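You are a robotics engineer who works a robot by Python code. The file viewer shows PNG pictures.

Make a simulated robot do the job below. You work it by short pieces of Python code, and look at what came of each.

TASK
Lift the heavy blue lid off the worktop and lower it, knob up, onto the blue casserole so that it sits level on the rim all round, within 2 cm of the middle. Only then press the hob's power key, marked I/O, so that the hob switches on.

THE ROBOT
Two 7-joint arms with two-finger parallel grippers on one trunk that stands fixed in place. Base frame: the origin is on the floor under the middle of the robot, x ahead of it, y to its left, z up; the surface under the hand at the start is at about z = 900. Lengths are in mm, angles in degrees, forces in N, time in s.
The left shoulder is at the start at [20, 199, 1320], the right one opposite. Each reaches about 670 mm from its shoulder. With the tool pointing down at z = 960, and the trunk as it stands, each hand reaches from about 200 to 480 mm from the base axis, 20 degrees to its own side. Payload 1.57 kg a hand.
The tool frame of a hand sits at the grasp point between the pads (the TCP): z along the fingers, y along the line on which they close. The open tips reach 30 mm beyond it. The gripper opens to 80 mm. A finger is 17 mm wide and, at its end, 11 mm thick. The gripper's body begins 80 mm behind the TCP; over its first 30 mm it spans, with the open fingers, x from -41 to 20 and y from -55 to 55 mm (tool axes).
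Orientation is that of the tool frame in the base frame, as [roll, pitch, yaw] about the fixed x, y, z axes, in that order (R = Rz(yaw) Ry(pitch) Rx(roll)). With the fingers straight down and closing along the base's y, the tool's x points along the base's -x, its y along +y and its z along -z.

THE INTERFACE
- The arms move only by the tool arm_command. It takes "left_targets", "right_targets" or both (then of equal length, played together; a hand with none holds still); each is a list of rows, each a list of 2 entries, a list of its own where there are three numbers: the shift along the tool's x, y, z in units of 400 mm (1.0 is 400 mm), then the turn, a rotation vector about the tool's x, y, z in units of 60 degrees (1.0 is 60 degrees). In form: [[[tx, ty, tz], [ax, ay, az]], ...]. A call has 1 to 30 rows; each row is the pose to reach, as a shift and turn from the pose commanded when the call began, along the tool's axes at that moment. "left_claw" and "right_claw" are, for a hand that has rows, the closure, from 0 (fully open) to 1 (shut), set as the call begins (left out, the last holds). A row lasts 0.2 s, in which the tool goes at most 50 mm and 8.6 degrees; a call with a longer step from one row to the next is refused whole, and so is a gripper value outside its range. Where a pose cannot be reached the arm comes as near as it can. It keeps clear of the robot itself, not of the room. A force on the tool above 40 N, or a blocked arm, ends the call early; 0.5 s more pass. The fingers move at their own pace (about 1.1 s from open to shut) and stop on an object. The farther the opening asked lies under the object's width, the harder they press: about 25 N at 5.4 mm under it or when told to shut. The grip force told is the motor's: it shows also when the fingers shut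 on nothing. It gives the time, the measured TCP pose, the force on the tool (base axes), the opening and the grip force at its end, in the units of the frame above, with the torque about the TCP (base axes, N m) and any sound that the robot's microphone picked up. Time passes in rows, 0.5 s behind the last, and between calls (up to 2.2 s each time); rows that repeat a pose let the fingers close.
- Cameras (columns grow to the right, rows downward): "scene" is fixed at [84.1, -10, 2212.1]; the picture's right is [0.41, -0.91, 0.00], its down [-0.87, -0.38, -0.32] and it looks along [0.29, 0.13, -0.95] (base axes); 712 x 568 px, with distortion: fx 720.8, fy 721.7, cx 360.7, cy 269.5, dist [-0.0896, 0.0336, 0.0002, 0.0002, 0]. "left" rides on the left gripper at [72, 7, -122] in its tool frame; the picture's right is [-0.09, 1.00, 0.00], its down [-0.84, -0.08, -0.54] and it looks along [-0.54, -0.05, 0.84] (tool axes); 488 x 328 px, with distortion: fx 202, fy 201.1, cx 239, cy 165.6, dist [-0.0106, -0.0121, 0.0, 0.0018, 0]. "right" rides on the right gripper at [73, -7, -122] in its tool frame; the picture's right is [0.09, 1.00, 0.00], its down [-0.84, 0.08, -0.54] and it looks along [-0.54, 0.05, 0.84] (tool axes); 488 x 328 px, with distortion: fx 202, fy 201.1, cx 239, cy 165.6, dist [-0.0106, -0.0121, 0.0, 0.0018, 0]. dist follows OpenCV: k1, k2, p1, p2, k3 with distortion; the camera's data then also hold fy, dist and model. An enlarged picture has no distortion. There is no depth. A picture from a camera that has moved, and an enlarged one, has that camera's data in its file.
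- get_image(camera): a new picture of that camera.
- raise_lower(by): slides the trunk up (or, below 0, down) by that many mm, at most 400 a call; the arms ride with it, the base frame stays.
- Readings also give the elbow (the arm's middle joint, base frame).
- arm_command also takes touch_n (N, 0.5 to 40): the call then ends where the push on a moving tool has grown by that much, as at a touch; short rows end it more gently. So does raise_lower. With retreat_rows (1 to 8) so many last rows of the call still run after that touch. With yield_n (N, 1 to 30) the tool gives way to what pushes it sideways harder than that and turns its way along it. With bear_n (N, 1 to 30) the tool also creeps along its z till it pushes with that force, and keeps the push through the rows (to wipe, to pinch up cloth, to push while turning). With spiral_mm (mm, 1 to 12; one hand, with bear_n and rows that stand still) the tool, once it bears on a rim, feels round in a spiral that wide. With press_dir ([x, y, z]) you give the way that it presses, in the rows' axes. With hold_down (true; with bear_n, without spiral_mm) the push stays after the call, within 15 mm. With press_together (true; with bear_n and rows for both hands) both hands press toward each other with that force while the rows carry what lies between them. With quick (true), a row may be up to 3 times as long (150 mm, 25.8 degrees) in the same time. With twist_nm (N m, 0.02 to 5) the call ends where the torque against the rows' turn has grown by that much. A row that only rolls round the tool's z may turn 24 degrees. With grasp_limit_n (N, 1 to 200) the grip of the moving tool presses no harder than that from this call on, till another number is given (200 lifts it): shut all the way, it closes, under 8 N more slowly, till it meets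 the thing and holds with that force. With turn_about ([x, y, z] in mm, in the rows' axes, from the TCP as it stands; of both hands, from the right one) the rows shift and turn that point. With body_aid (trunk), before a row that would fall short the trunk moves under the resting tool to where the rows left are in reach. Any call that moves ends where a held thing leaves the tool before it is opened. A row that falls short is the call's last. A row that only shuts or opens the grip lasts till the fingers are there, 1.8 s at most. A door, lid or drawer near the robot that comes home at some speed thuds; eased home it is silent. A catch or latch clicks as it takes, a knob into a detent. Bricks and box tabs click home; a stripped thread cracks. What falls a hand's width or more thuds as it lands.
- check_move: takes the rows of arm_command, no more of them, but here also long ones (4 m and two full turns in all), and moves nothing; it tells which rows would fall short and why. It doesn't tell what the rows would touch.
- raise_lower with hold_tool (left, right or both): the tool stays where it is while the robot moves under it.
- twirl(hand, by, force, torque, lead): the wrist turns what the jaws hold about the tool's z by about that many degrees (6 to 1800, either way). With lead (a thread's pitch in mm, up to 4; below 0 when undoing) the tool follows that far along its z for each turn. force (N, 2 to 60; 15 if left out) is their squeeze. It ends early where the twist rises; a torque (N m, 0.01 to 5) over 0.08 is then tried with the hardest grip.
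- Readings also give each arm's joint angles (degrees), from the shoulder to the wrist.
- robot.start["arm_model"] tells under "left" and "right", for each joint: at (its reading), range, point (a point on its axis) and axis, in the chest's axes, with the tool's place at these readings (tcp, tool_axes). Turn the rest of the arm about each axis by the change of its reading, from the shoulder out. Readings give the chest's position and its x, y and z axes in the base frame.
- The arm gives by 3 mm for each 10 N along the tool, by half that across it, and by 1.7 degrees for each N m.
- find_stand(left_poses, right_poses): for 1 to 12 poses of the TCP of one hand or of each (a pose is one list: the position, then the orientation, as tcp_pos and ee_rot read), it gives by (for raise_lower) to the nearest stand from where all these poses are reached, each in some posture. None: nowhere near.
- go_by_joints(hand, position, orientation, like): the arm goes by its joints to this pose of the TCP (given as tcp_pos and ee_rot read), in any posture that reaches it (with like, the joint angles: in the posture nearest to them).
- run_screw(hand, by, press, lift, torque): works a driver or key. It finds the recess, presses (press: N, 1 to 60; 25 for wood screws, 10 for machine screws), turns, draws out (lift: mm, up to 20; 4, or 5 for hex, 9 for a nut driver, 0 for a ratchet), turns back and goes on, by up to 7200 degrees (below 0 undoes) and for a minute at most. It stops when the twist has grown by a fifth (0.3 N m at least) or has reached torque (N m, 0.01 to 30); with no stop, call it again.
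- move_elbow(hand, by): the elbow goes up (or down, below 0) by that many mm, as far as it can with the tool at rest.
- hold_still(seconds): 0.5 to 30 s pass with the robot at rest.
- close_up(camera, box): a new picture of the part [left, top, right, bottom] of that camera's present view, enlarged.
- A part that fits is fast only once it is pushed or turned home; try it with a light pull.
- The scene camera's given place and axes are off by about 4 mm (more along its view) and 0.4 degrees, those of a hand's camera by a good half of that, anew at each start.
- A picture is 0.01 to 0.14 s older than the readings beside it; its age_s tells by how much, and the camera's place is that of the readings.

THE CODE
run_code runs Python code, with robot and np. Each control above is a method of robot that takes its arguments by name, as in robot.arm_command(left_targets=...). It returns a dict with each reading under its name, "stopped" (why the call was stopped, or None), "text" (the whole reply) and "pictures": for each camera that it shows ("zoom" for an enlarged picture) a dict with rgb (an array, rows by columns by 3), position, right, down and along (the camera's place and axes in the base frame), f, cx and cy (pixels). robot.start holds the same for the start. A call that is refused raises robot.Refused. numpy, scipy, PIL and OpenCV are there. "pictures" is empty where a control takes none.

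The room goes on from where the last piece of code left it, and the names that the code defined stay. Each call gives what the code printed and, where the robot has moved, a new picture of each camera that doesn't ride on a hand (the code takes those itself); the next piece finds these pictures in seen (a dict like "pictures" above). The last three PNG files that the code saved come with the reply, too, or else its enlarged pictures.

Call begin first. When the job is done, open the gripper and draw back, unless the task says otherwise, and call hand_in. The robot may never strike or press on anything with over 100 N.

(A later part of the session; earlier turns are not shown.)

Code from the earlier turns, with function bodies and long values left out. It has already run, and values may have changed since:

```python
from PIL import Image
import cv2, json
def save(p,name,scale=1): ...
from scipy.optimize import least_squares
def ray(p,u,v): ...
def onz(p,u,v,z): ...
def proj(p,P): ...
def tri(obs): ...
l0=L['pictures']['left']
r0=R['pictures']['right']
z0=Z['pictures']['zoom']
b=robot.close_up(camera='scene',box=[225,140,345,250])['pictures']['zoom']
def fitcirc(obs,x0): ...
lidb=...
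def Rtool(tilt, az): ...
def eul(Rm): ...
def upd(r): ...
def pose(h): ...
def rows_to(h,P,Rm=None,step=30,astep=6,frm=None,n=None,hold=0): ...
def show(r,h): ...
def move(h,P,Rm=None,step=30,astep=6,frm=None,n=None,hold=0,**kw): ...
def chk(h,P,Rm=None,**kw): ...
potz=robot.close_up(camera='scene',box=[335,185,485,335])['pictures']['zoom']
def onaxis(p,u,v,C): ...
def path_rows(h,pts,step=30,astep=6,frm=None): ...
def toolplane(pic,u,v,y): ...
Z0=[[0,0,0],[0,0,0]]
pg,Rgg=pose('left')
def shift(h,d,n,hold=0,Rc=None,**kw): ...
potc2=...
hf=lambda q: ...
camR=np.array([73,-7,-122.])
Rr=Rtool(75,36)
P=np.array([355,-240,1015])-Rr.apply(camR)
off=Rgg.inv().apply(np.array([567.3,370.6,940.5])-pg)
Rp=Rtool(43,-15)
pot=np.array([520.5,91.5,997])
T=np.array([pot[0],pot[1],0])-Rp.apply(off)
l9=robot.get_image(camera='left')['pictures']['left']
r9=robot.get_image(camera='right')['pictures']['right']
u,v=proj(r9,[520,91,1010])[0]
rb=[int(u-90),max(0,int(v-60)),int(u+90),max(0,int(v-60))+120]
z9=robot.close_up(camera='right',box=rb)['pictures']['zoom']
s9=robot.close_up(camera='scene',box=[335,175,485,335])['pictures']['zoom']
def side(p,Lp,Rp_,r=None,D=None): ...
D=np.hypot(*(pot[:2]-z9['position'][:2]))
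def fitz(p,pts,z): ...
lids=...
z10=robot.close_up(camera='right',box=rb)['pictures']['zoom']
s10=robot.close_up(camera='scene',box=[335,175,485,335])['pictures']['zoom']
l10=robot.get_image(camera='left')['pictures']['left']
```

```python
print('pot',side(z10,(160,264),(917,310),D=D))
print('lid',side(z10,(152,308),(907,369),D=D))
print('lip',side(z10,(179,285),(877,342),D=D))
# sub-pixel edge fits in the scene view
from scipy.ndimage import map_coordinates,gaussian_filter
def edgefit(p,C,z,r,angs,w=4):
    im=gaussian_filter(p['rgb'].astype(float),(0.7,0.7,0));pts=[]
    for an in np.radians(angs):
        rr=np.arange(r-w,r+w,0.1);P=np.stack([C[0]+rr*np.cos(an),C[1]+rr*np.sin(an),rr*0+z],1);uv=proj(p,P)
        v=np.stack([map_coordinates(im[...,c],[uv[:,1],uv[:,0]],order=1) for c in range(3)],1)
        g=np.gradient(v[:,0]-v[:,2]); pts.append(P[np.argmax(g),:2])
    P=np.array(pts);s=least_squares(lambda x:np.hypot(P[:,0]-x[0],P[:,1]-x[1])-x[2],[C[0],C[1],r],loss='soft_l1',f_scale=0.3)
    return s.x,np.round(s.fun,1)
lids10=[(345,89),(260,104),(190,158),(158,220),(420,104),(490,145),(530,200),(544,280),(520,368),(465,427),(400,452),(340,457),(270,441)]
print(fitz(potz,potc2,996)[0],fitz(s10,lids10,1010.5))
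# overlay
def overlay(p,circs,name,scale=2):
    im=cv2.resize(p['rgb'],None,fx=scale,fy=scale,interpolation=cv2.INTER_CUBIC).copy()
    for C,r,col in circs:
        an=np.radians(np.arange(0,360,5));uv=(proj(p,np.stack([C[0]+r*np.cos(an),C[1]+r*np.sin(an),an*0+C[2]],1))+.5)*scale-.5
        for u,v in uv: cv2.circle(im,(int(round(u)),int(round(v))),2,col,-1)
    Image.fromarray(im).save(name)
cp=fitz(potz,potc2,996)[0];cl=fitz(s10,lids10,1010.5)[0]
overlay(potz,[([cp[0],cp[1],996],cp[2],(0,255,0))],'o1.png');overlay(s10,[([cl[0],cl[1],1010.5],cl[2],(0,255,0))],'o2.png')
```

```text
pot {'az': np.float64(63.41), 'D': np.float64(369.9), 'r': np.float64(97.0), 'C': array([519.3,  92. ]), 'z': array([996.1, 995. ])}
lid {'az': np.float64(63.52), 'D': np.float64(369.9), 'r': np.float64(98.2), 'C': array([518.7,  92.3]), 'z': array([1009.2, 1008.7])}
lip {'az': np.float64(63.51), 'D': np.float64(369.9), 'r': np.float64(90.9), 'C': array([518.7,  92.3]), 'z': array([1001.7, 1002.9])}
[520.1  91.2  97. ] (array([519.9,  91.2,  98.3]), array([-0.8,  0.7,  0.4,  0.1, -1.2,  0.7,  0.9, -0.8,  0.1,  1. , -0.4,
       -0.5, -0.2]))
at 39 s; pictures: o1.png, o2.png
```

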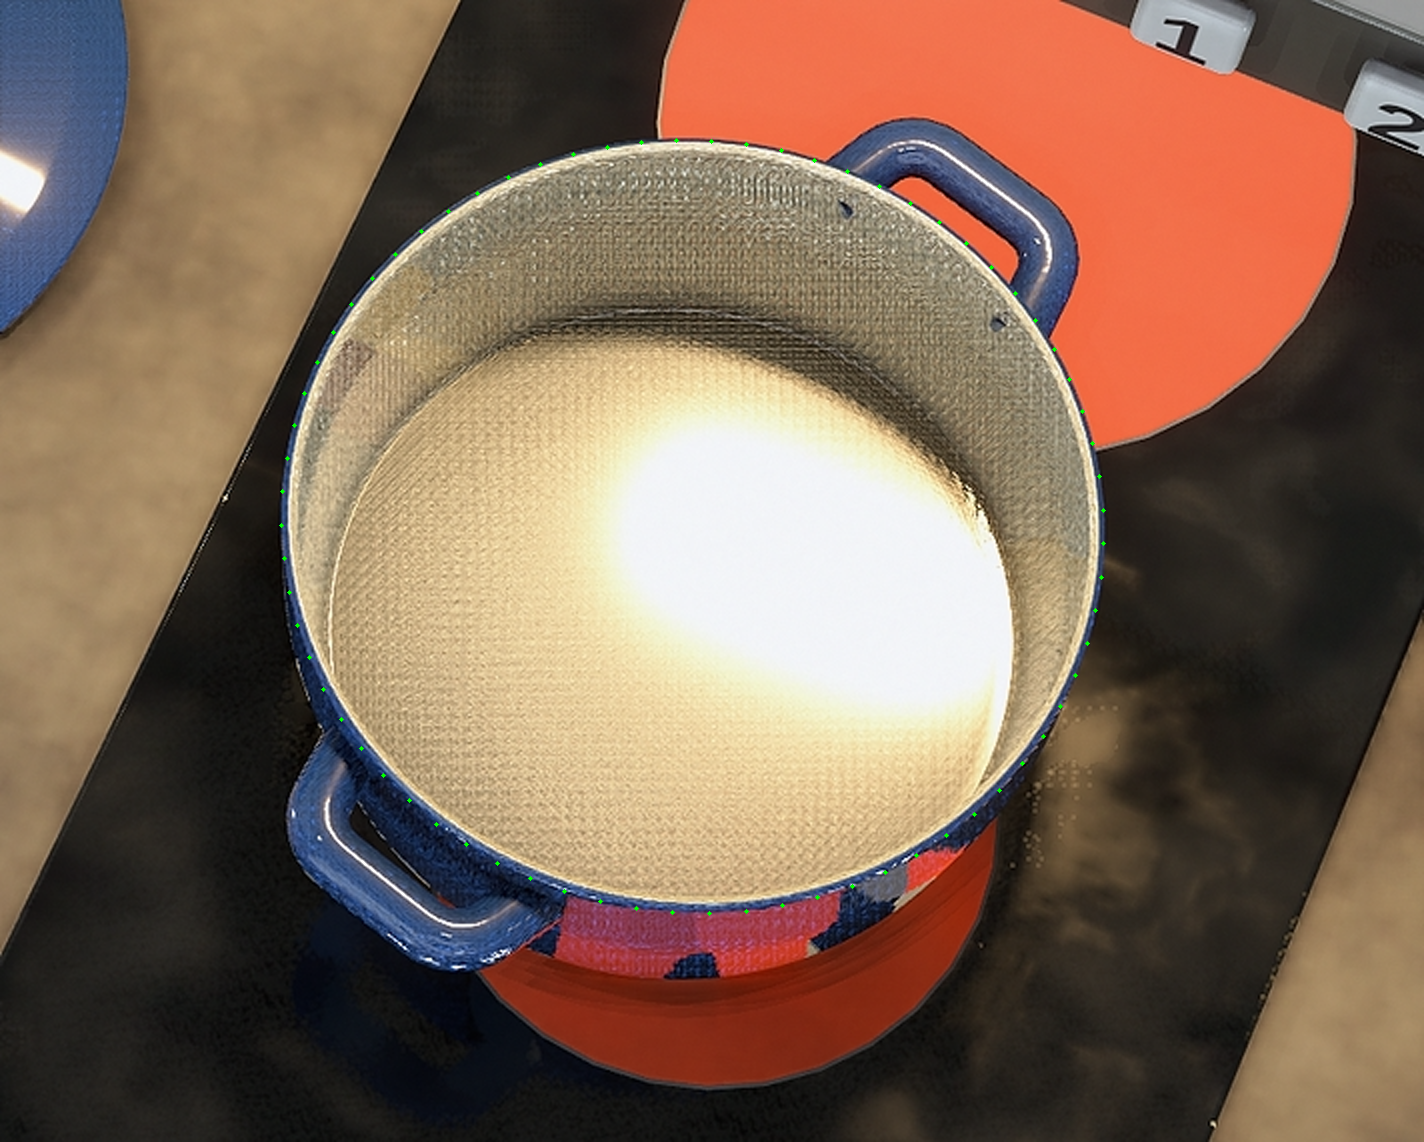

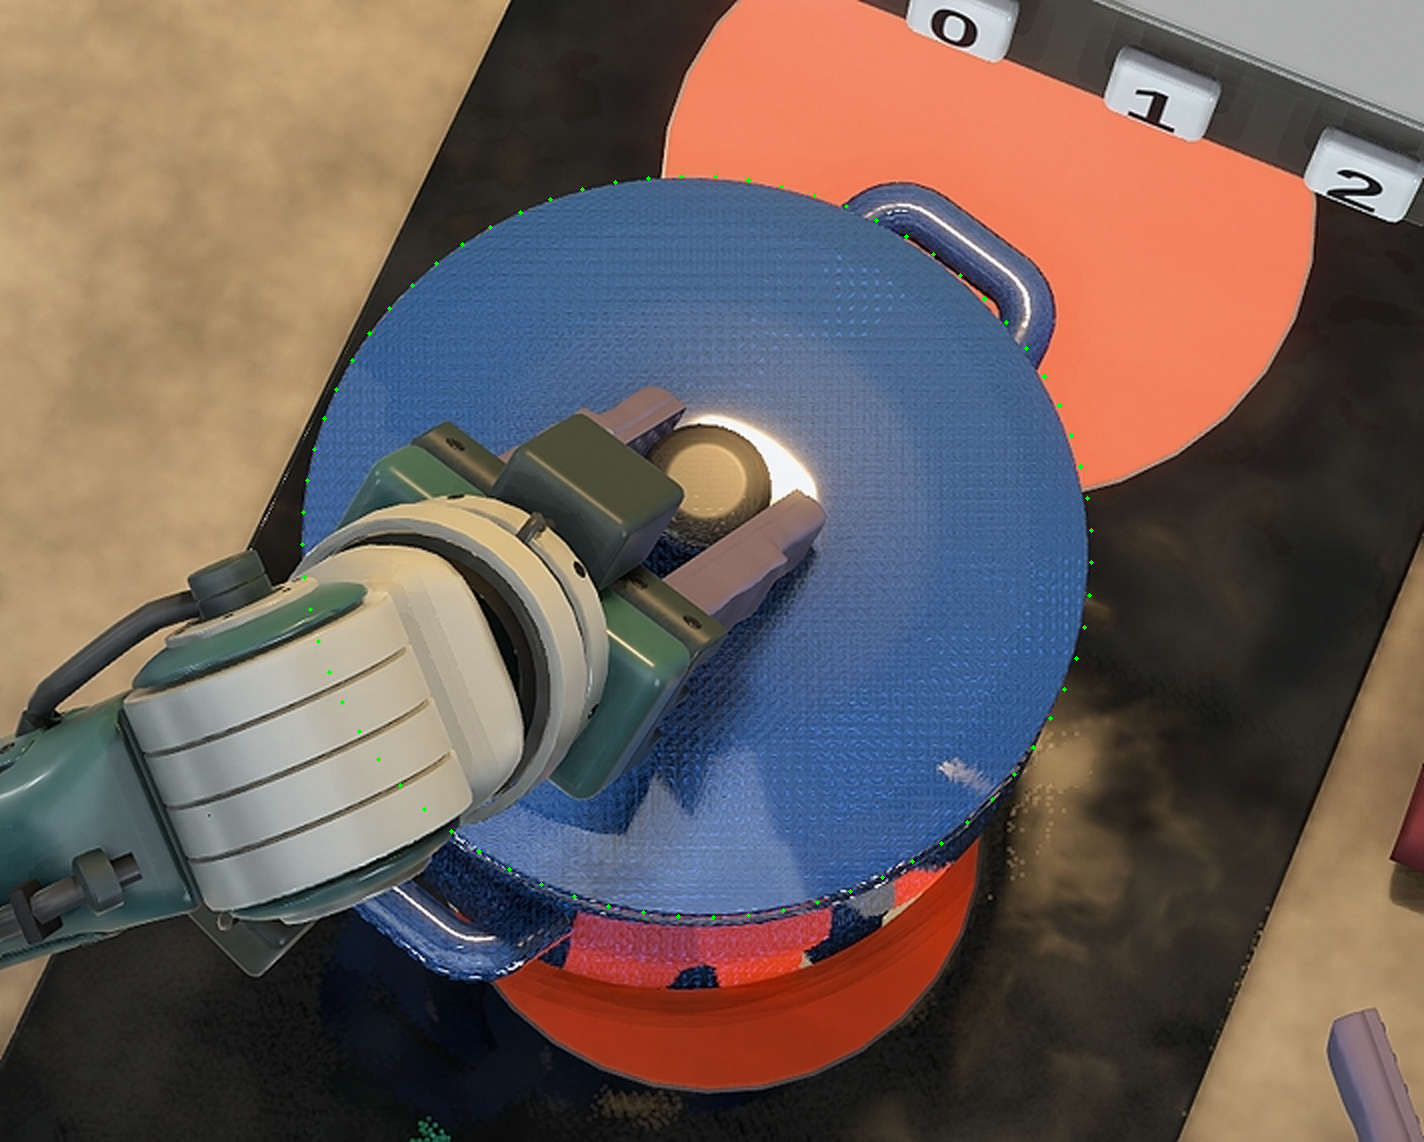

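```python
shift('left',[0.4,-0.2,-16],16,touch_n=4)
r=upd(robot.hold_still(seconds=1));show(r,'left')
z11=robot.close_up(camera='right',box=rb)['pictures']['zoom'];save(z11,'k.png',2)
s11=robot.close_up(camera='scene',box=[335,175,485,335])['pictures']['zoom'];save(s11,'s.png')
```

```text
stop: stopped in row 15 (left hand): the force on the tool changed by as much as was asked; the commanded pose now lies on the row's line, as far along as the tool got t 42.5 {'tcp_pos': [511.3, 94.7, 1044.6], 'ee_rot': [-180.0, 43.1, 165.2], 'force': [0.6, 0.5, -2.0], 'ft_torque': [-0.02, -0.05, 0.01], 'finger_gap': 32.4, 'grip_force': 25.4, 'joint angles': [78.7, 24.2, -53.6, 87.8, 49.5, -86.2, 35.1], 'elbow': [247.3, 275.9, 1090.5]}
stop: None t 43.5 {'tcp_pos': [511.3, 94.7, 1044.6], 'ee_rot': [-180.0, 43.1, 165.2], 'force': [-0.5, 0.3, -2.6], 'mean force': [0.31, 0.14, -3.1], 'ft_torque': [-0.02, 0.0, -0.01], 'finger_gap': 32.4, 'grip_force': 25.0, 'joint angles': [78.8, 24.1, -53.6, 87.8, 49.5, -86.2, 35.0], 'elbow': [247.3, 275.9, 1090.5]}
at 44 s; pictures: scene, k.png, s.png
```

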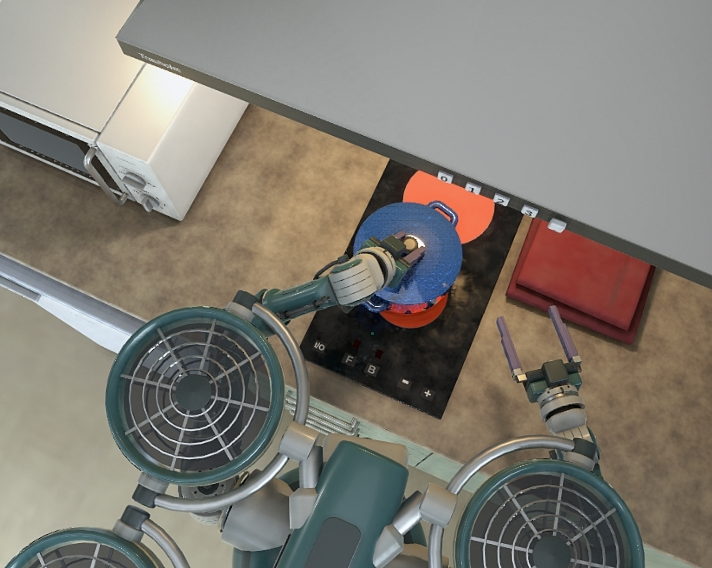

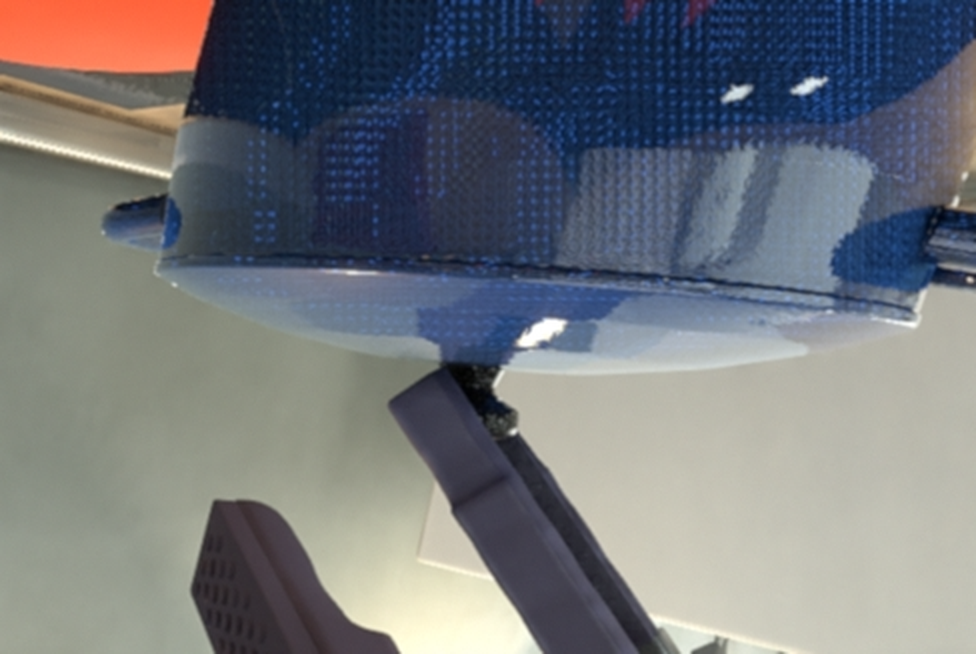

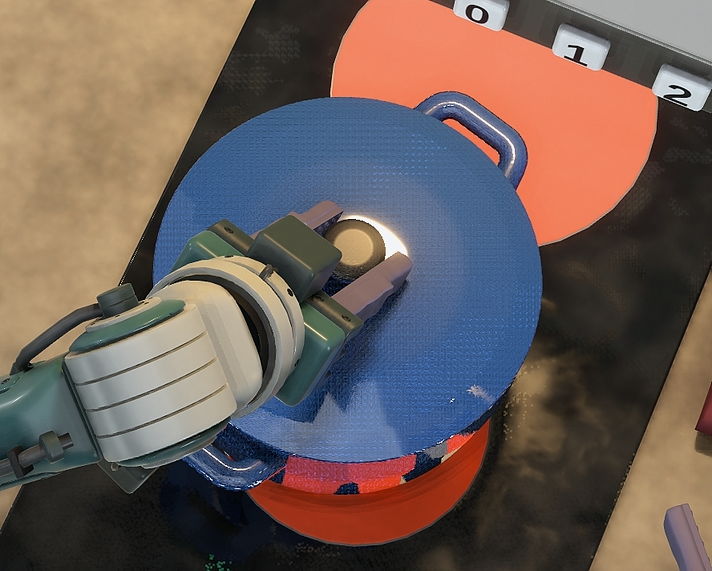

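```python
shift('left',[0,0,-1.0],2,hold=3)
r=upd(robot.arm_command(left_targets=[Z0]*6,left_claw=0.0));show(r,'left')
p,Rm=pose('left')
move('left',p+np.array([-45,12,55]),Rp,step=12)
z12=robot.close_up(camera='right',box=rb)['pictures']['zoom'];save(z12,'k.png',2)
chk('left',[400,170,1075],Rtool(30,-15))
l12=robot.get_image(camera='left')['pictures']['left'];save(l12,'l.png',2)
```

```text
stop: None t 44.6 {'tcp_pos': [511.3, 94.7, 1044.6], 'ee_rot': [-180.0, 43.1, 165.2], 'force': [0.4, 1.2, -3.6], 'mean force': [0.55, -0.04, -3.23], 'ft_torque': [0.01, 0.0, 0.04], 'finger_gap': 32.4, 'grip_force': 24.6, 'joint angles': [78.8, 24.1, -53.6, 87.7, 49.5, -86.2, 35.0], 'elbow': [247.3, 275.9, 1090.5]}
stop: None t 47.4 {'tcp_pos': [510.0, 92.5, 1044.1], 'ee_rot': [-179.9, 43.2, 165.1], 'force': [0.4, 0.1, 0.1], 'mean force': [-0.08, 0.2, -0.29], 'ft_torque': [-0.02, -0.02, 0.01], 'finger_gap': 79.9, 'grip_force': 0.1, 'joint angles': [78.5, 24.3, -53.6, 88.2, 49.4, -86.1, 35.2], 'elbow': [244.2, 277.6, 1088.3]}
stop: None t 49.8 {'tcp_pos': [467.8, 104.8, 1098.7], 'ee_rot': [179.4, 43.2, 164.6], 'force': [-0.3, -0.2, 0.2], 'ft_torque': [0.0, -0.01, 0.03], 'finger_gap': 79.9, 'grip_force': 0.1, 'joint angles': [75.8, 19.9, -35.7, 99.0, 45.1, -107.1, 32.0], 'elbow': [248.0, 264.9, 1082.8]}
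left hand would fall short: row 1, 2, 3, 4 (row 1: the arm would meet the robot's body; short by 23.0 mm and 3.0 degrees; the last pose is in reach with the trunk moved by 100.0 mm; with body_aid the robot looks for a place from which the rows are in reach)
at 50 s; pictures: scene, k.png, l.png
```

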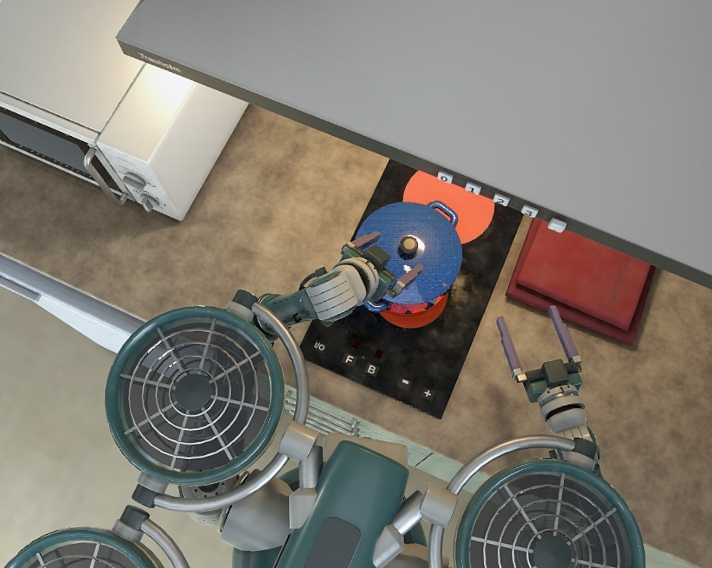

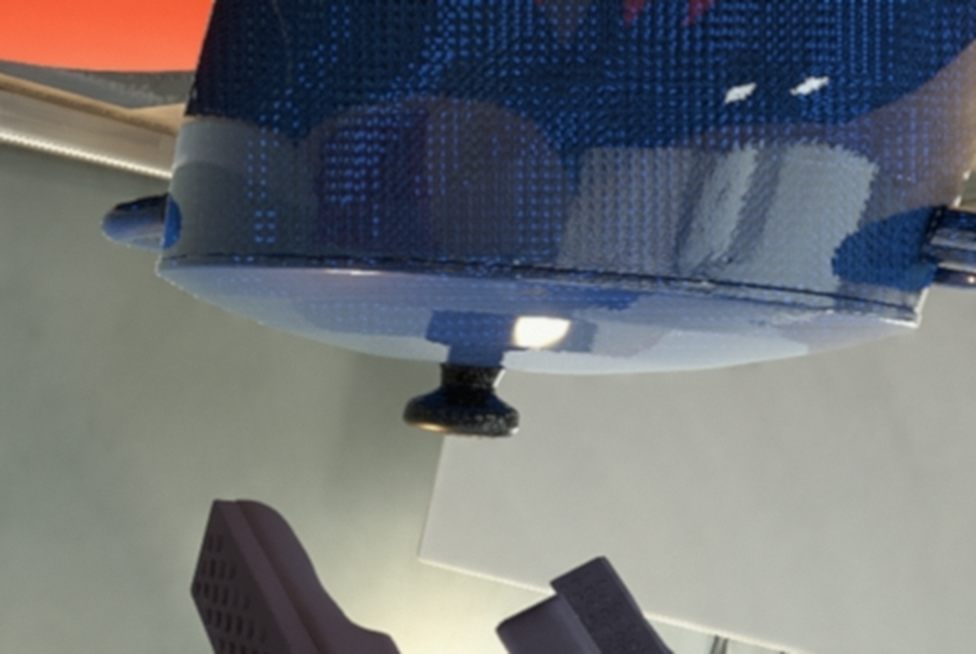

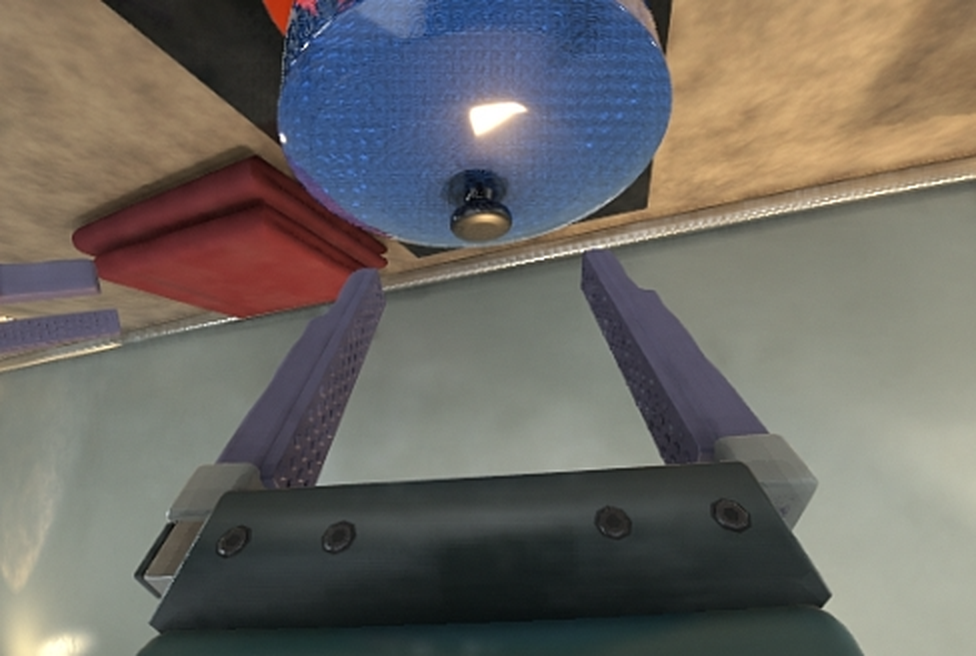

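```python
r=upd(robot.raise_lower(by=120));show(r,'left')
Rk=Rtool(0,0)
rows=path_rows('left',[([440,170,1150],Rtool(30,-8)),([320,178,1040],Rk)],step=25)
t=robot.check_move(left_targets=rows)['text'];print(len(rows),t)
if 'every row' in t:
    r=upd(robot.arm_command(left_targets=rows));show(r,'left')
    l13=robot.get_image(camera='left')['pictures']['left'];save(l13,'l.png',2)
```

```text
stop: None t 51.8 {'tcp_pos': [465.3, 105.5, 1217.3], 'ee_rot': [179.4, 43.2, 164.6], 'force': [-0.5, 0.2, -0.9], 'ft_torque': [0.0, 0.0, -0.04], 'finger_gap': 79.9, 'grip_force': 0.1, 'joint angles': [76.5, 19.5, -35.5, 98.4, 45.1, -107.6, 31.8], 'elbow': [250.3, 266.1, 1205.5]}
11 every row is in reach
stop: None t 54.5 {'tcp_pos': [321.1, 176.1, 1040.8], 'ee_rot': [-179.9, -0.2, -179.8], 'force': [-0.4, -0.1, -0.3], 'ft_torque': [-0.02, -0.04, -0.05], 'finger_gap': 79.9, 'grip_force': 0.0, 'joint angles': [77.4, 47.3, -71.7, 111.7, 85.5, -101.4, 62.7], 'elbow': [201.1, 356.3, 1211.7]}
at 55 s; pictures: scene, l.png
```

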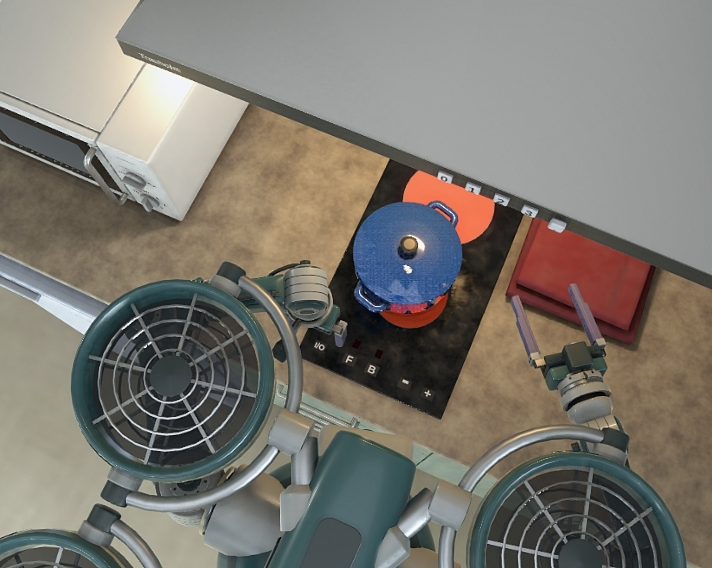

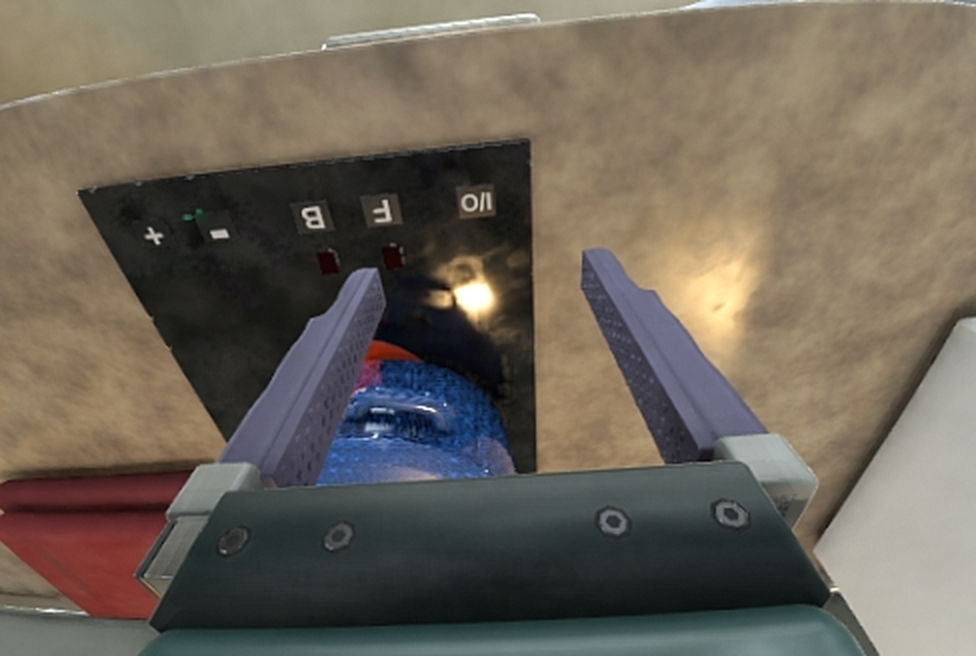

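```python
s13=robot.close_up(camera='scene',box=[335,185,485,335])['pictures']['zoom']
overlay(s13,[([cp[0],cp[1],997.5],98.3,(0,255,0))],'o1.png')
print(tri([(l13,476/2,202/2),(l0,299/2,134/2),(r0,714/2,161/2),(z0,260,410)]))
print(onz(l13,476/2,202/2,907),[onz(l13,u/2,v/2,907) for u,v in [(455,188),(494,184),(495,216),(459,219)]])
move('left',[317,176,962],Rk,step=12,left_claw=1.0,touch_n=5)
l14=robot.get_image(camera='left')['pictures']['left'];save(l14,'l.png',2)
k14=robot.close_up(camera='left',box=[150,70,330,190])['pictures']['zoom'];save(k14,'k.png',2)
```

```text
(array([316.4, 175.8, 909.1]), [2.2, 1.2, 2.5, 1.1])
[314.7 175.9 907. ] [array([305. , 163.9, 907. ]), array([304.9, 187.8, 907. ]), array([324.5, 187. , 907. ]), array([324.4, 164.1, 907. ])]
stop: None t 58.2 {'tcp_pos': [316.0, 177.0, 962.2], 'ee_rot': [-179.9, -0.3, -179.9], 'force': [0.3, 0.7, 0.1], 'ft_torque': [-0.01, 0.01, -0.06], 'finger_gap': 0.0, 'grip_force': 12.5, 'joint angles': [66.9, 47.6, -76.9, 110.5, 74.4, -91.4, 61.0], 'elbow': [188.5, 355.8, 1174.0]}
at 58 s; pictures: scene, o1.png, l.png, k.png
```

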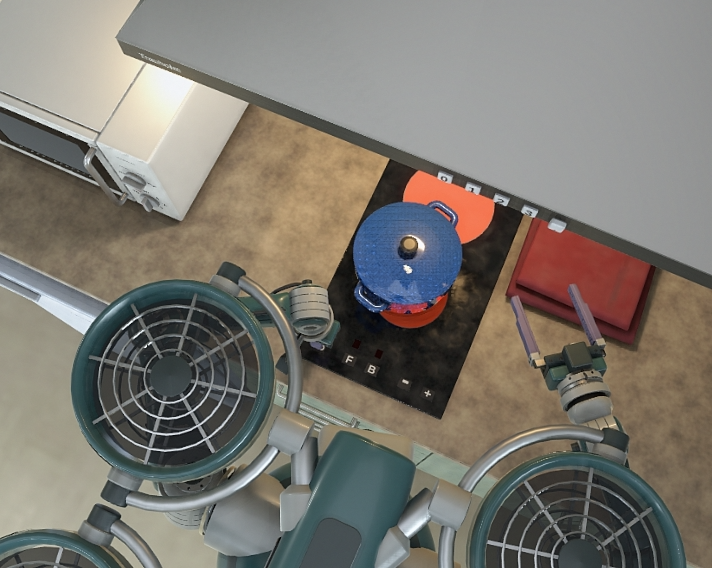

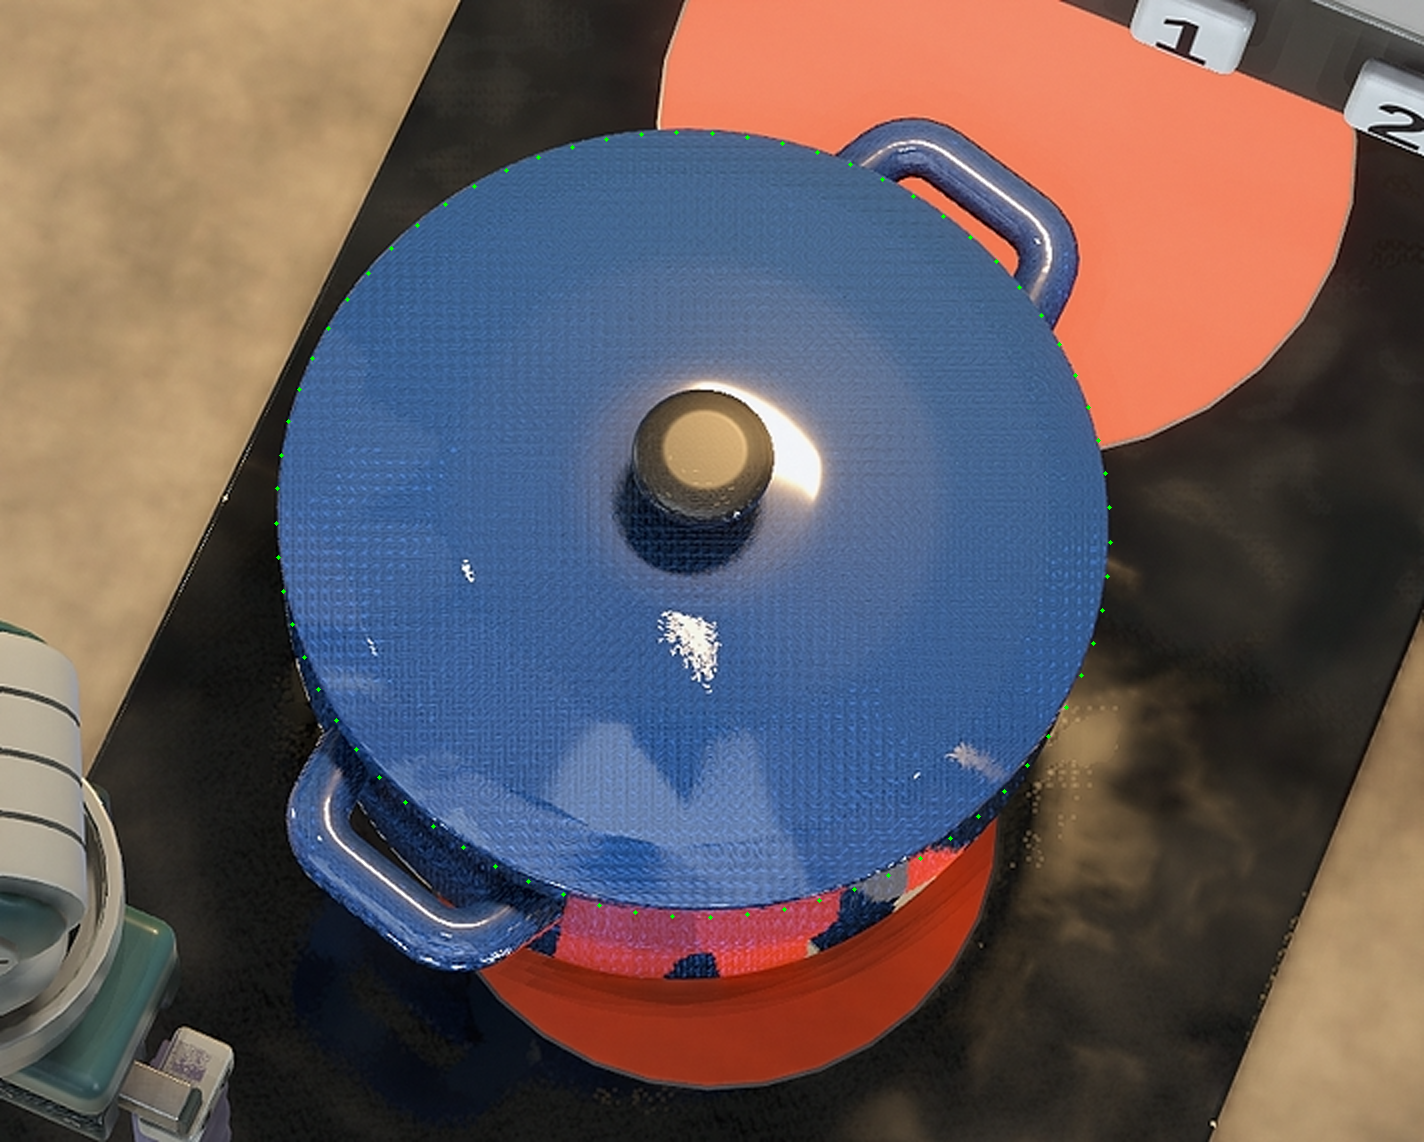

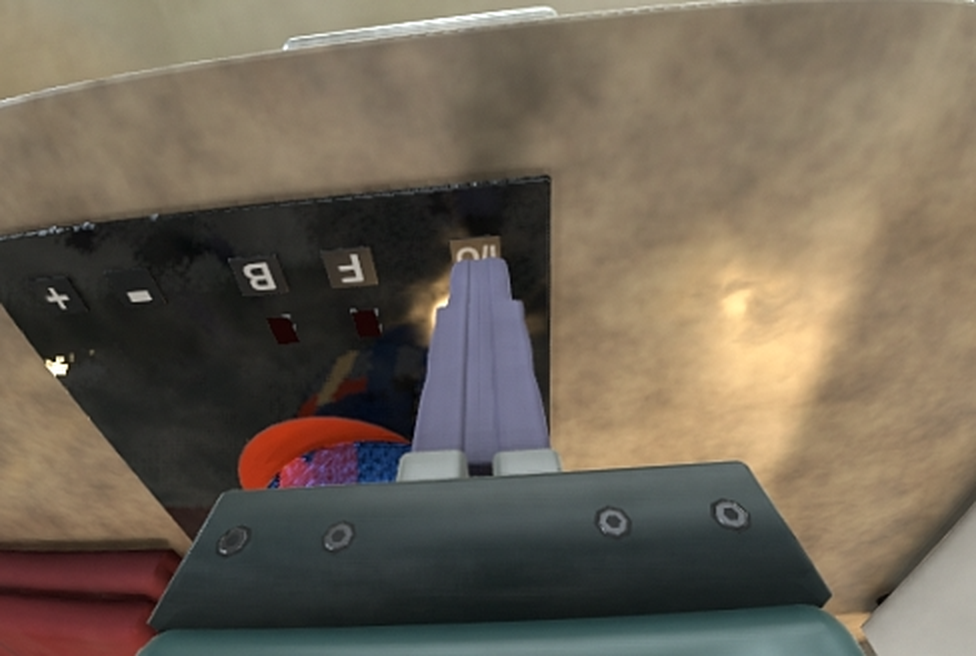

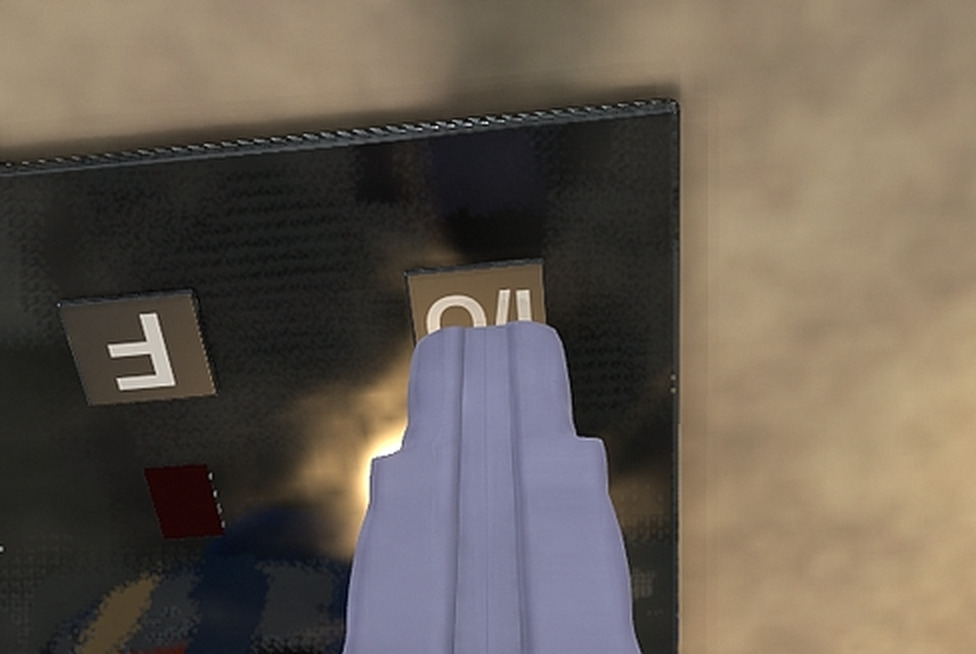

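```python
print(onz(k14,474/2,265/2,907), onz(k14,136/2,348/2,907))
sk0=robot.close_up(camera='scene',box=[295,310,455,425])['pictures']['zoom']
p,Rm=pose('left')
def rw(d): return [list(Rm.inv().apply(np.array(d,float))/400),[0,0,0]]
rows=[rw([0,-1,-dz]) for dz in [5,10,14,17]+list(np.arange(18.5,31,1.5))]
zl=30.5
rows+=[rw([0,-1,-zl]),rw([0,-1,-zl]),rw([0,-1,-zl+12]),rw([0,-1,-zl+30])]
r=upd(robot.arm_command(left_targets=rows,touch_n=4,retreat_rows=4));print(r['text'])
l15=robot.get_image(camera='left')['pictures']['left'];save(l15,'l.png',2)
sk1=robot.close_up(camera='scene',box=[295,310,455,425])['pictures']['zoom'];save(sk1,'s.png')
```

```text
[305.7 176.6 907. ] [315.3 116.  907. ]
time_s: 62.4
left_tcp_pos: [316.6, 176.4, 964.7]
left_ee_rot: [-179.8, -0.2, -179.9]
left_force: [1.3, 0.5, -0.3]
left_ft_torque: [0.01, 0.01, -0.04]
left_finger_gap: 0.0
left_grip_force: 12.4
left_joint angles: [66.7, 47.5, -76.0, 110.8, 74.5, -92.1, 61.1]
left_elbow: [189.7, 358.0, 1173.8]
right_tcp_pos: [461.0, -153.4, 1173.9]
right_ee_rot: [179.7, 74.9, -144.3]
right_force: [-0.1, 0.2, -0.5]
right_ft_torque: [-0.01, 0.01, -0.01]
right_finger_gap: 79.8
right_grip_force: 0.1
right_joint angles: [48.7, 62.8, -42.3, 116.4, -117.0, 32.3, -164.9]
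right_elbow: [125.6, -404.5, 1170.7]
left joints allow a turn about the tool's z of: [230.0, -110.0]
a touch in row 14; it went on from row 15
trunk travel left (down, up): [-615.0, 625.0]
chest position: [0.6, -0.9, 1239.9]
chest axes: [[1.0, 0.0, 0.0], [0.0, 1.0, 0.0], [0.0, 0.0, 1.0]]
heard: click
at 62 s; pictures: scene, l.png, s.png
```

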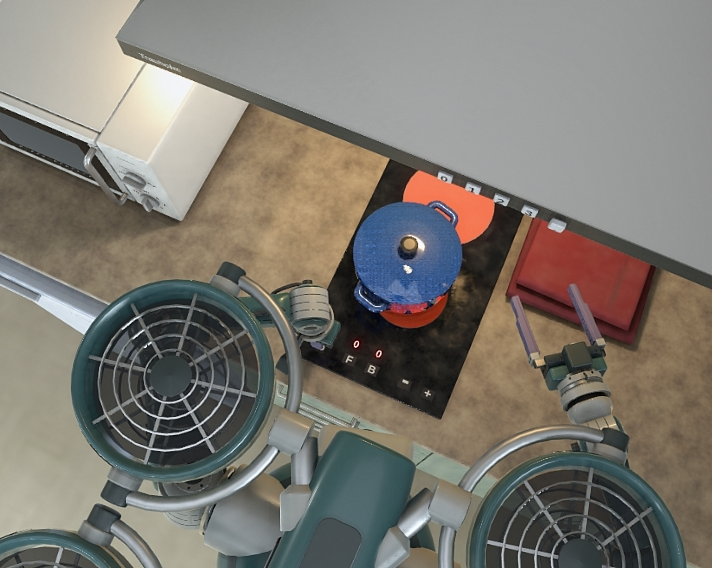

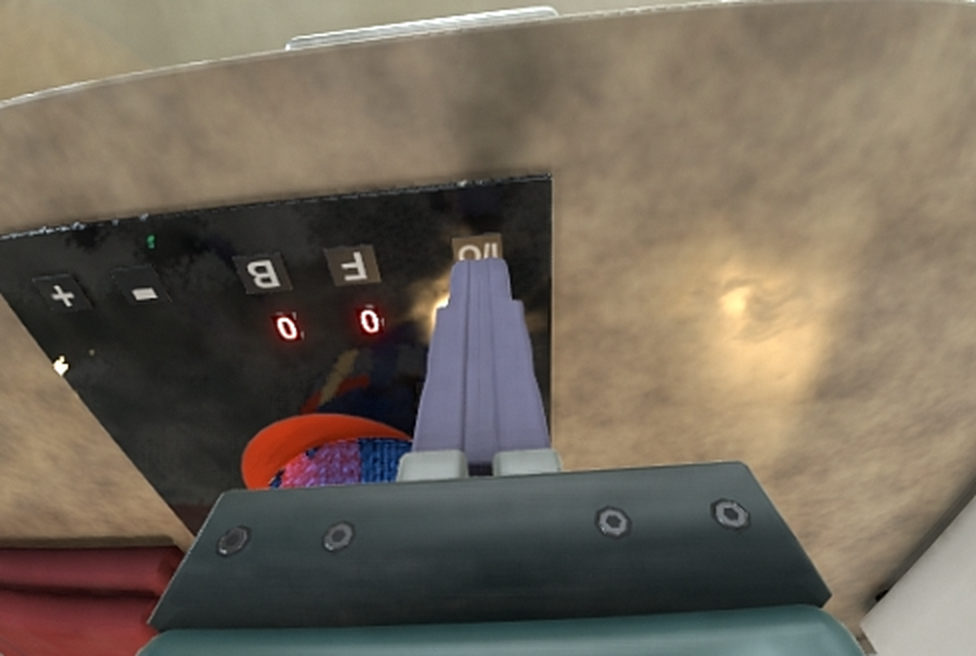

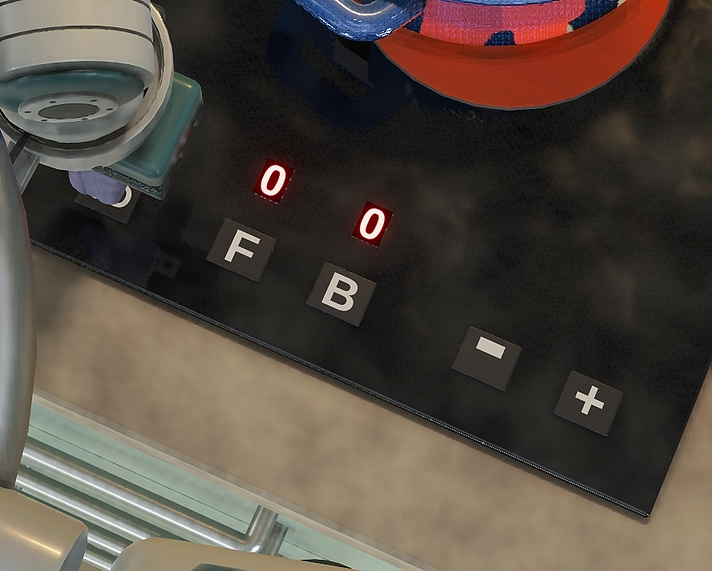

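```python
Rf=Rtool(35,-15)
rows=path_rows('left',[([322,200,1020],Rk),([370,290,1090],Rf)],step=40,astep=8)
t=robot.check_move(left_targets=rows)['text'];print(len(rows),t)
if 'every row' not in t: rows=path_rows('left',[([322,200,1020],Rk),([330,280,1090],Rk)],step=40)
r=upd(robot.arm_command(left_targets=rows,left_claw=0.0));show(r,'left')
l16=robot.get_image(camera='left')['pictures']['left'];save(l16,'l.png',2)
s16=robot.close_up(camera='scene',box=[280,170,520,425])['pictures']['zoom'];save(s16,'s.png')
```

```text
7 every row is in reach
stop: None t 64.4 {'tcp_pos': [371.3, 290.7, 1091.2], 'ee_rot': [180.0, 34.8, 165.0], 'force': [-0.2, 0.1, -0.2], 'ft_torque': [-0.03, -0.03, 0.02], 'finger_gap': 79.9, 'grip_force': 0.0, 'joint angles': [68.1, 84.9, -61.2, 123.0, 78.0, -64.9, 25.1], 'elbow': [66.7, 437.9, 1234.0]}
at 64 s; pictures: scene, l.png, s.png
```

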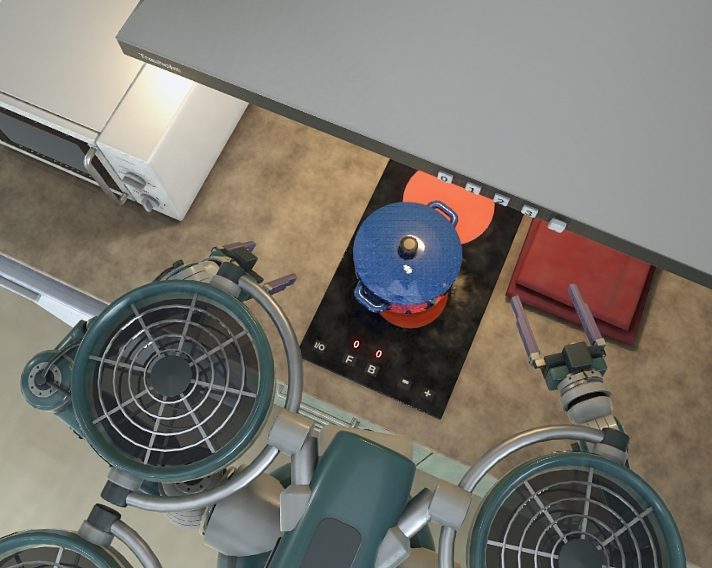

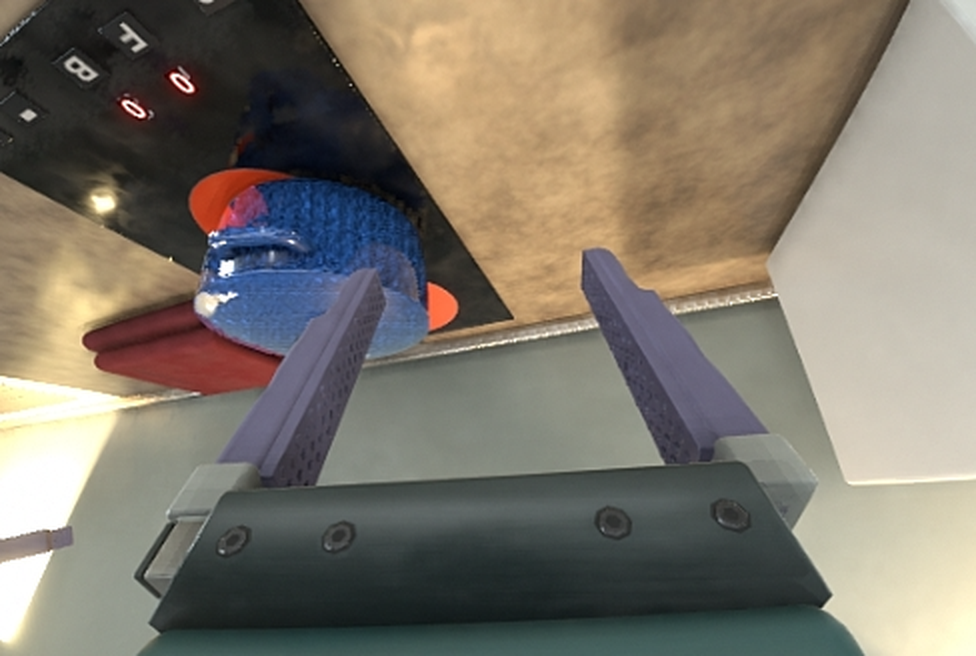

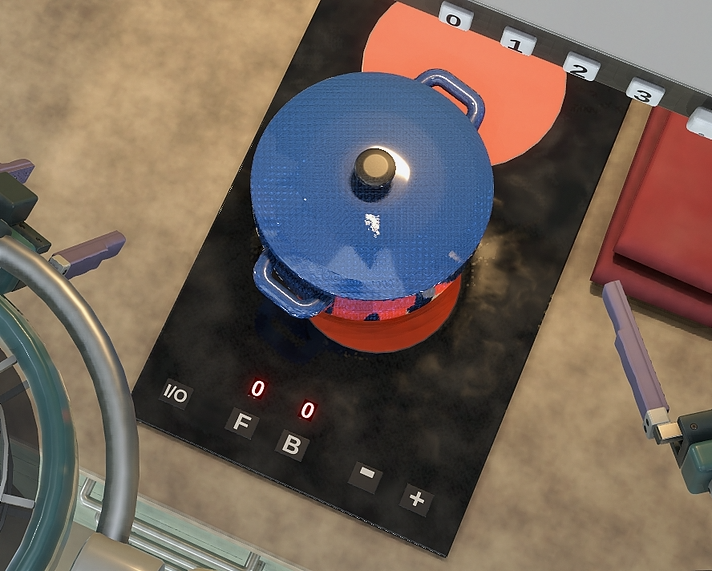

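Request:
hand_in()

```text
Handed in.
```

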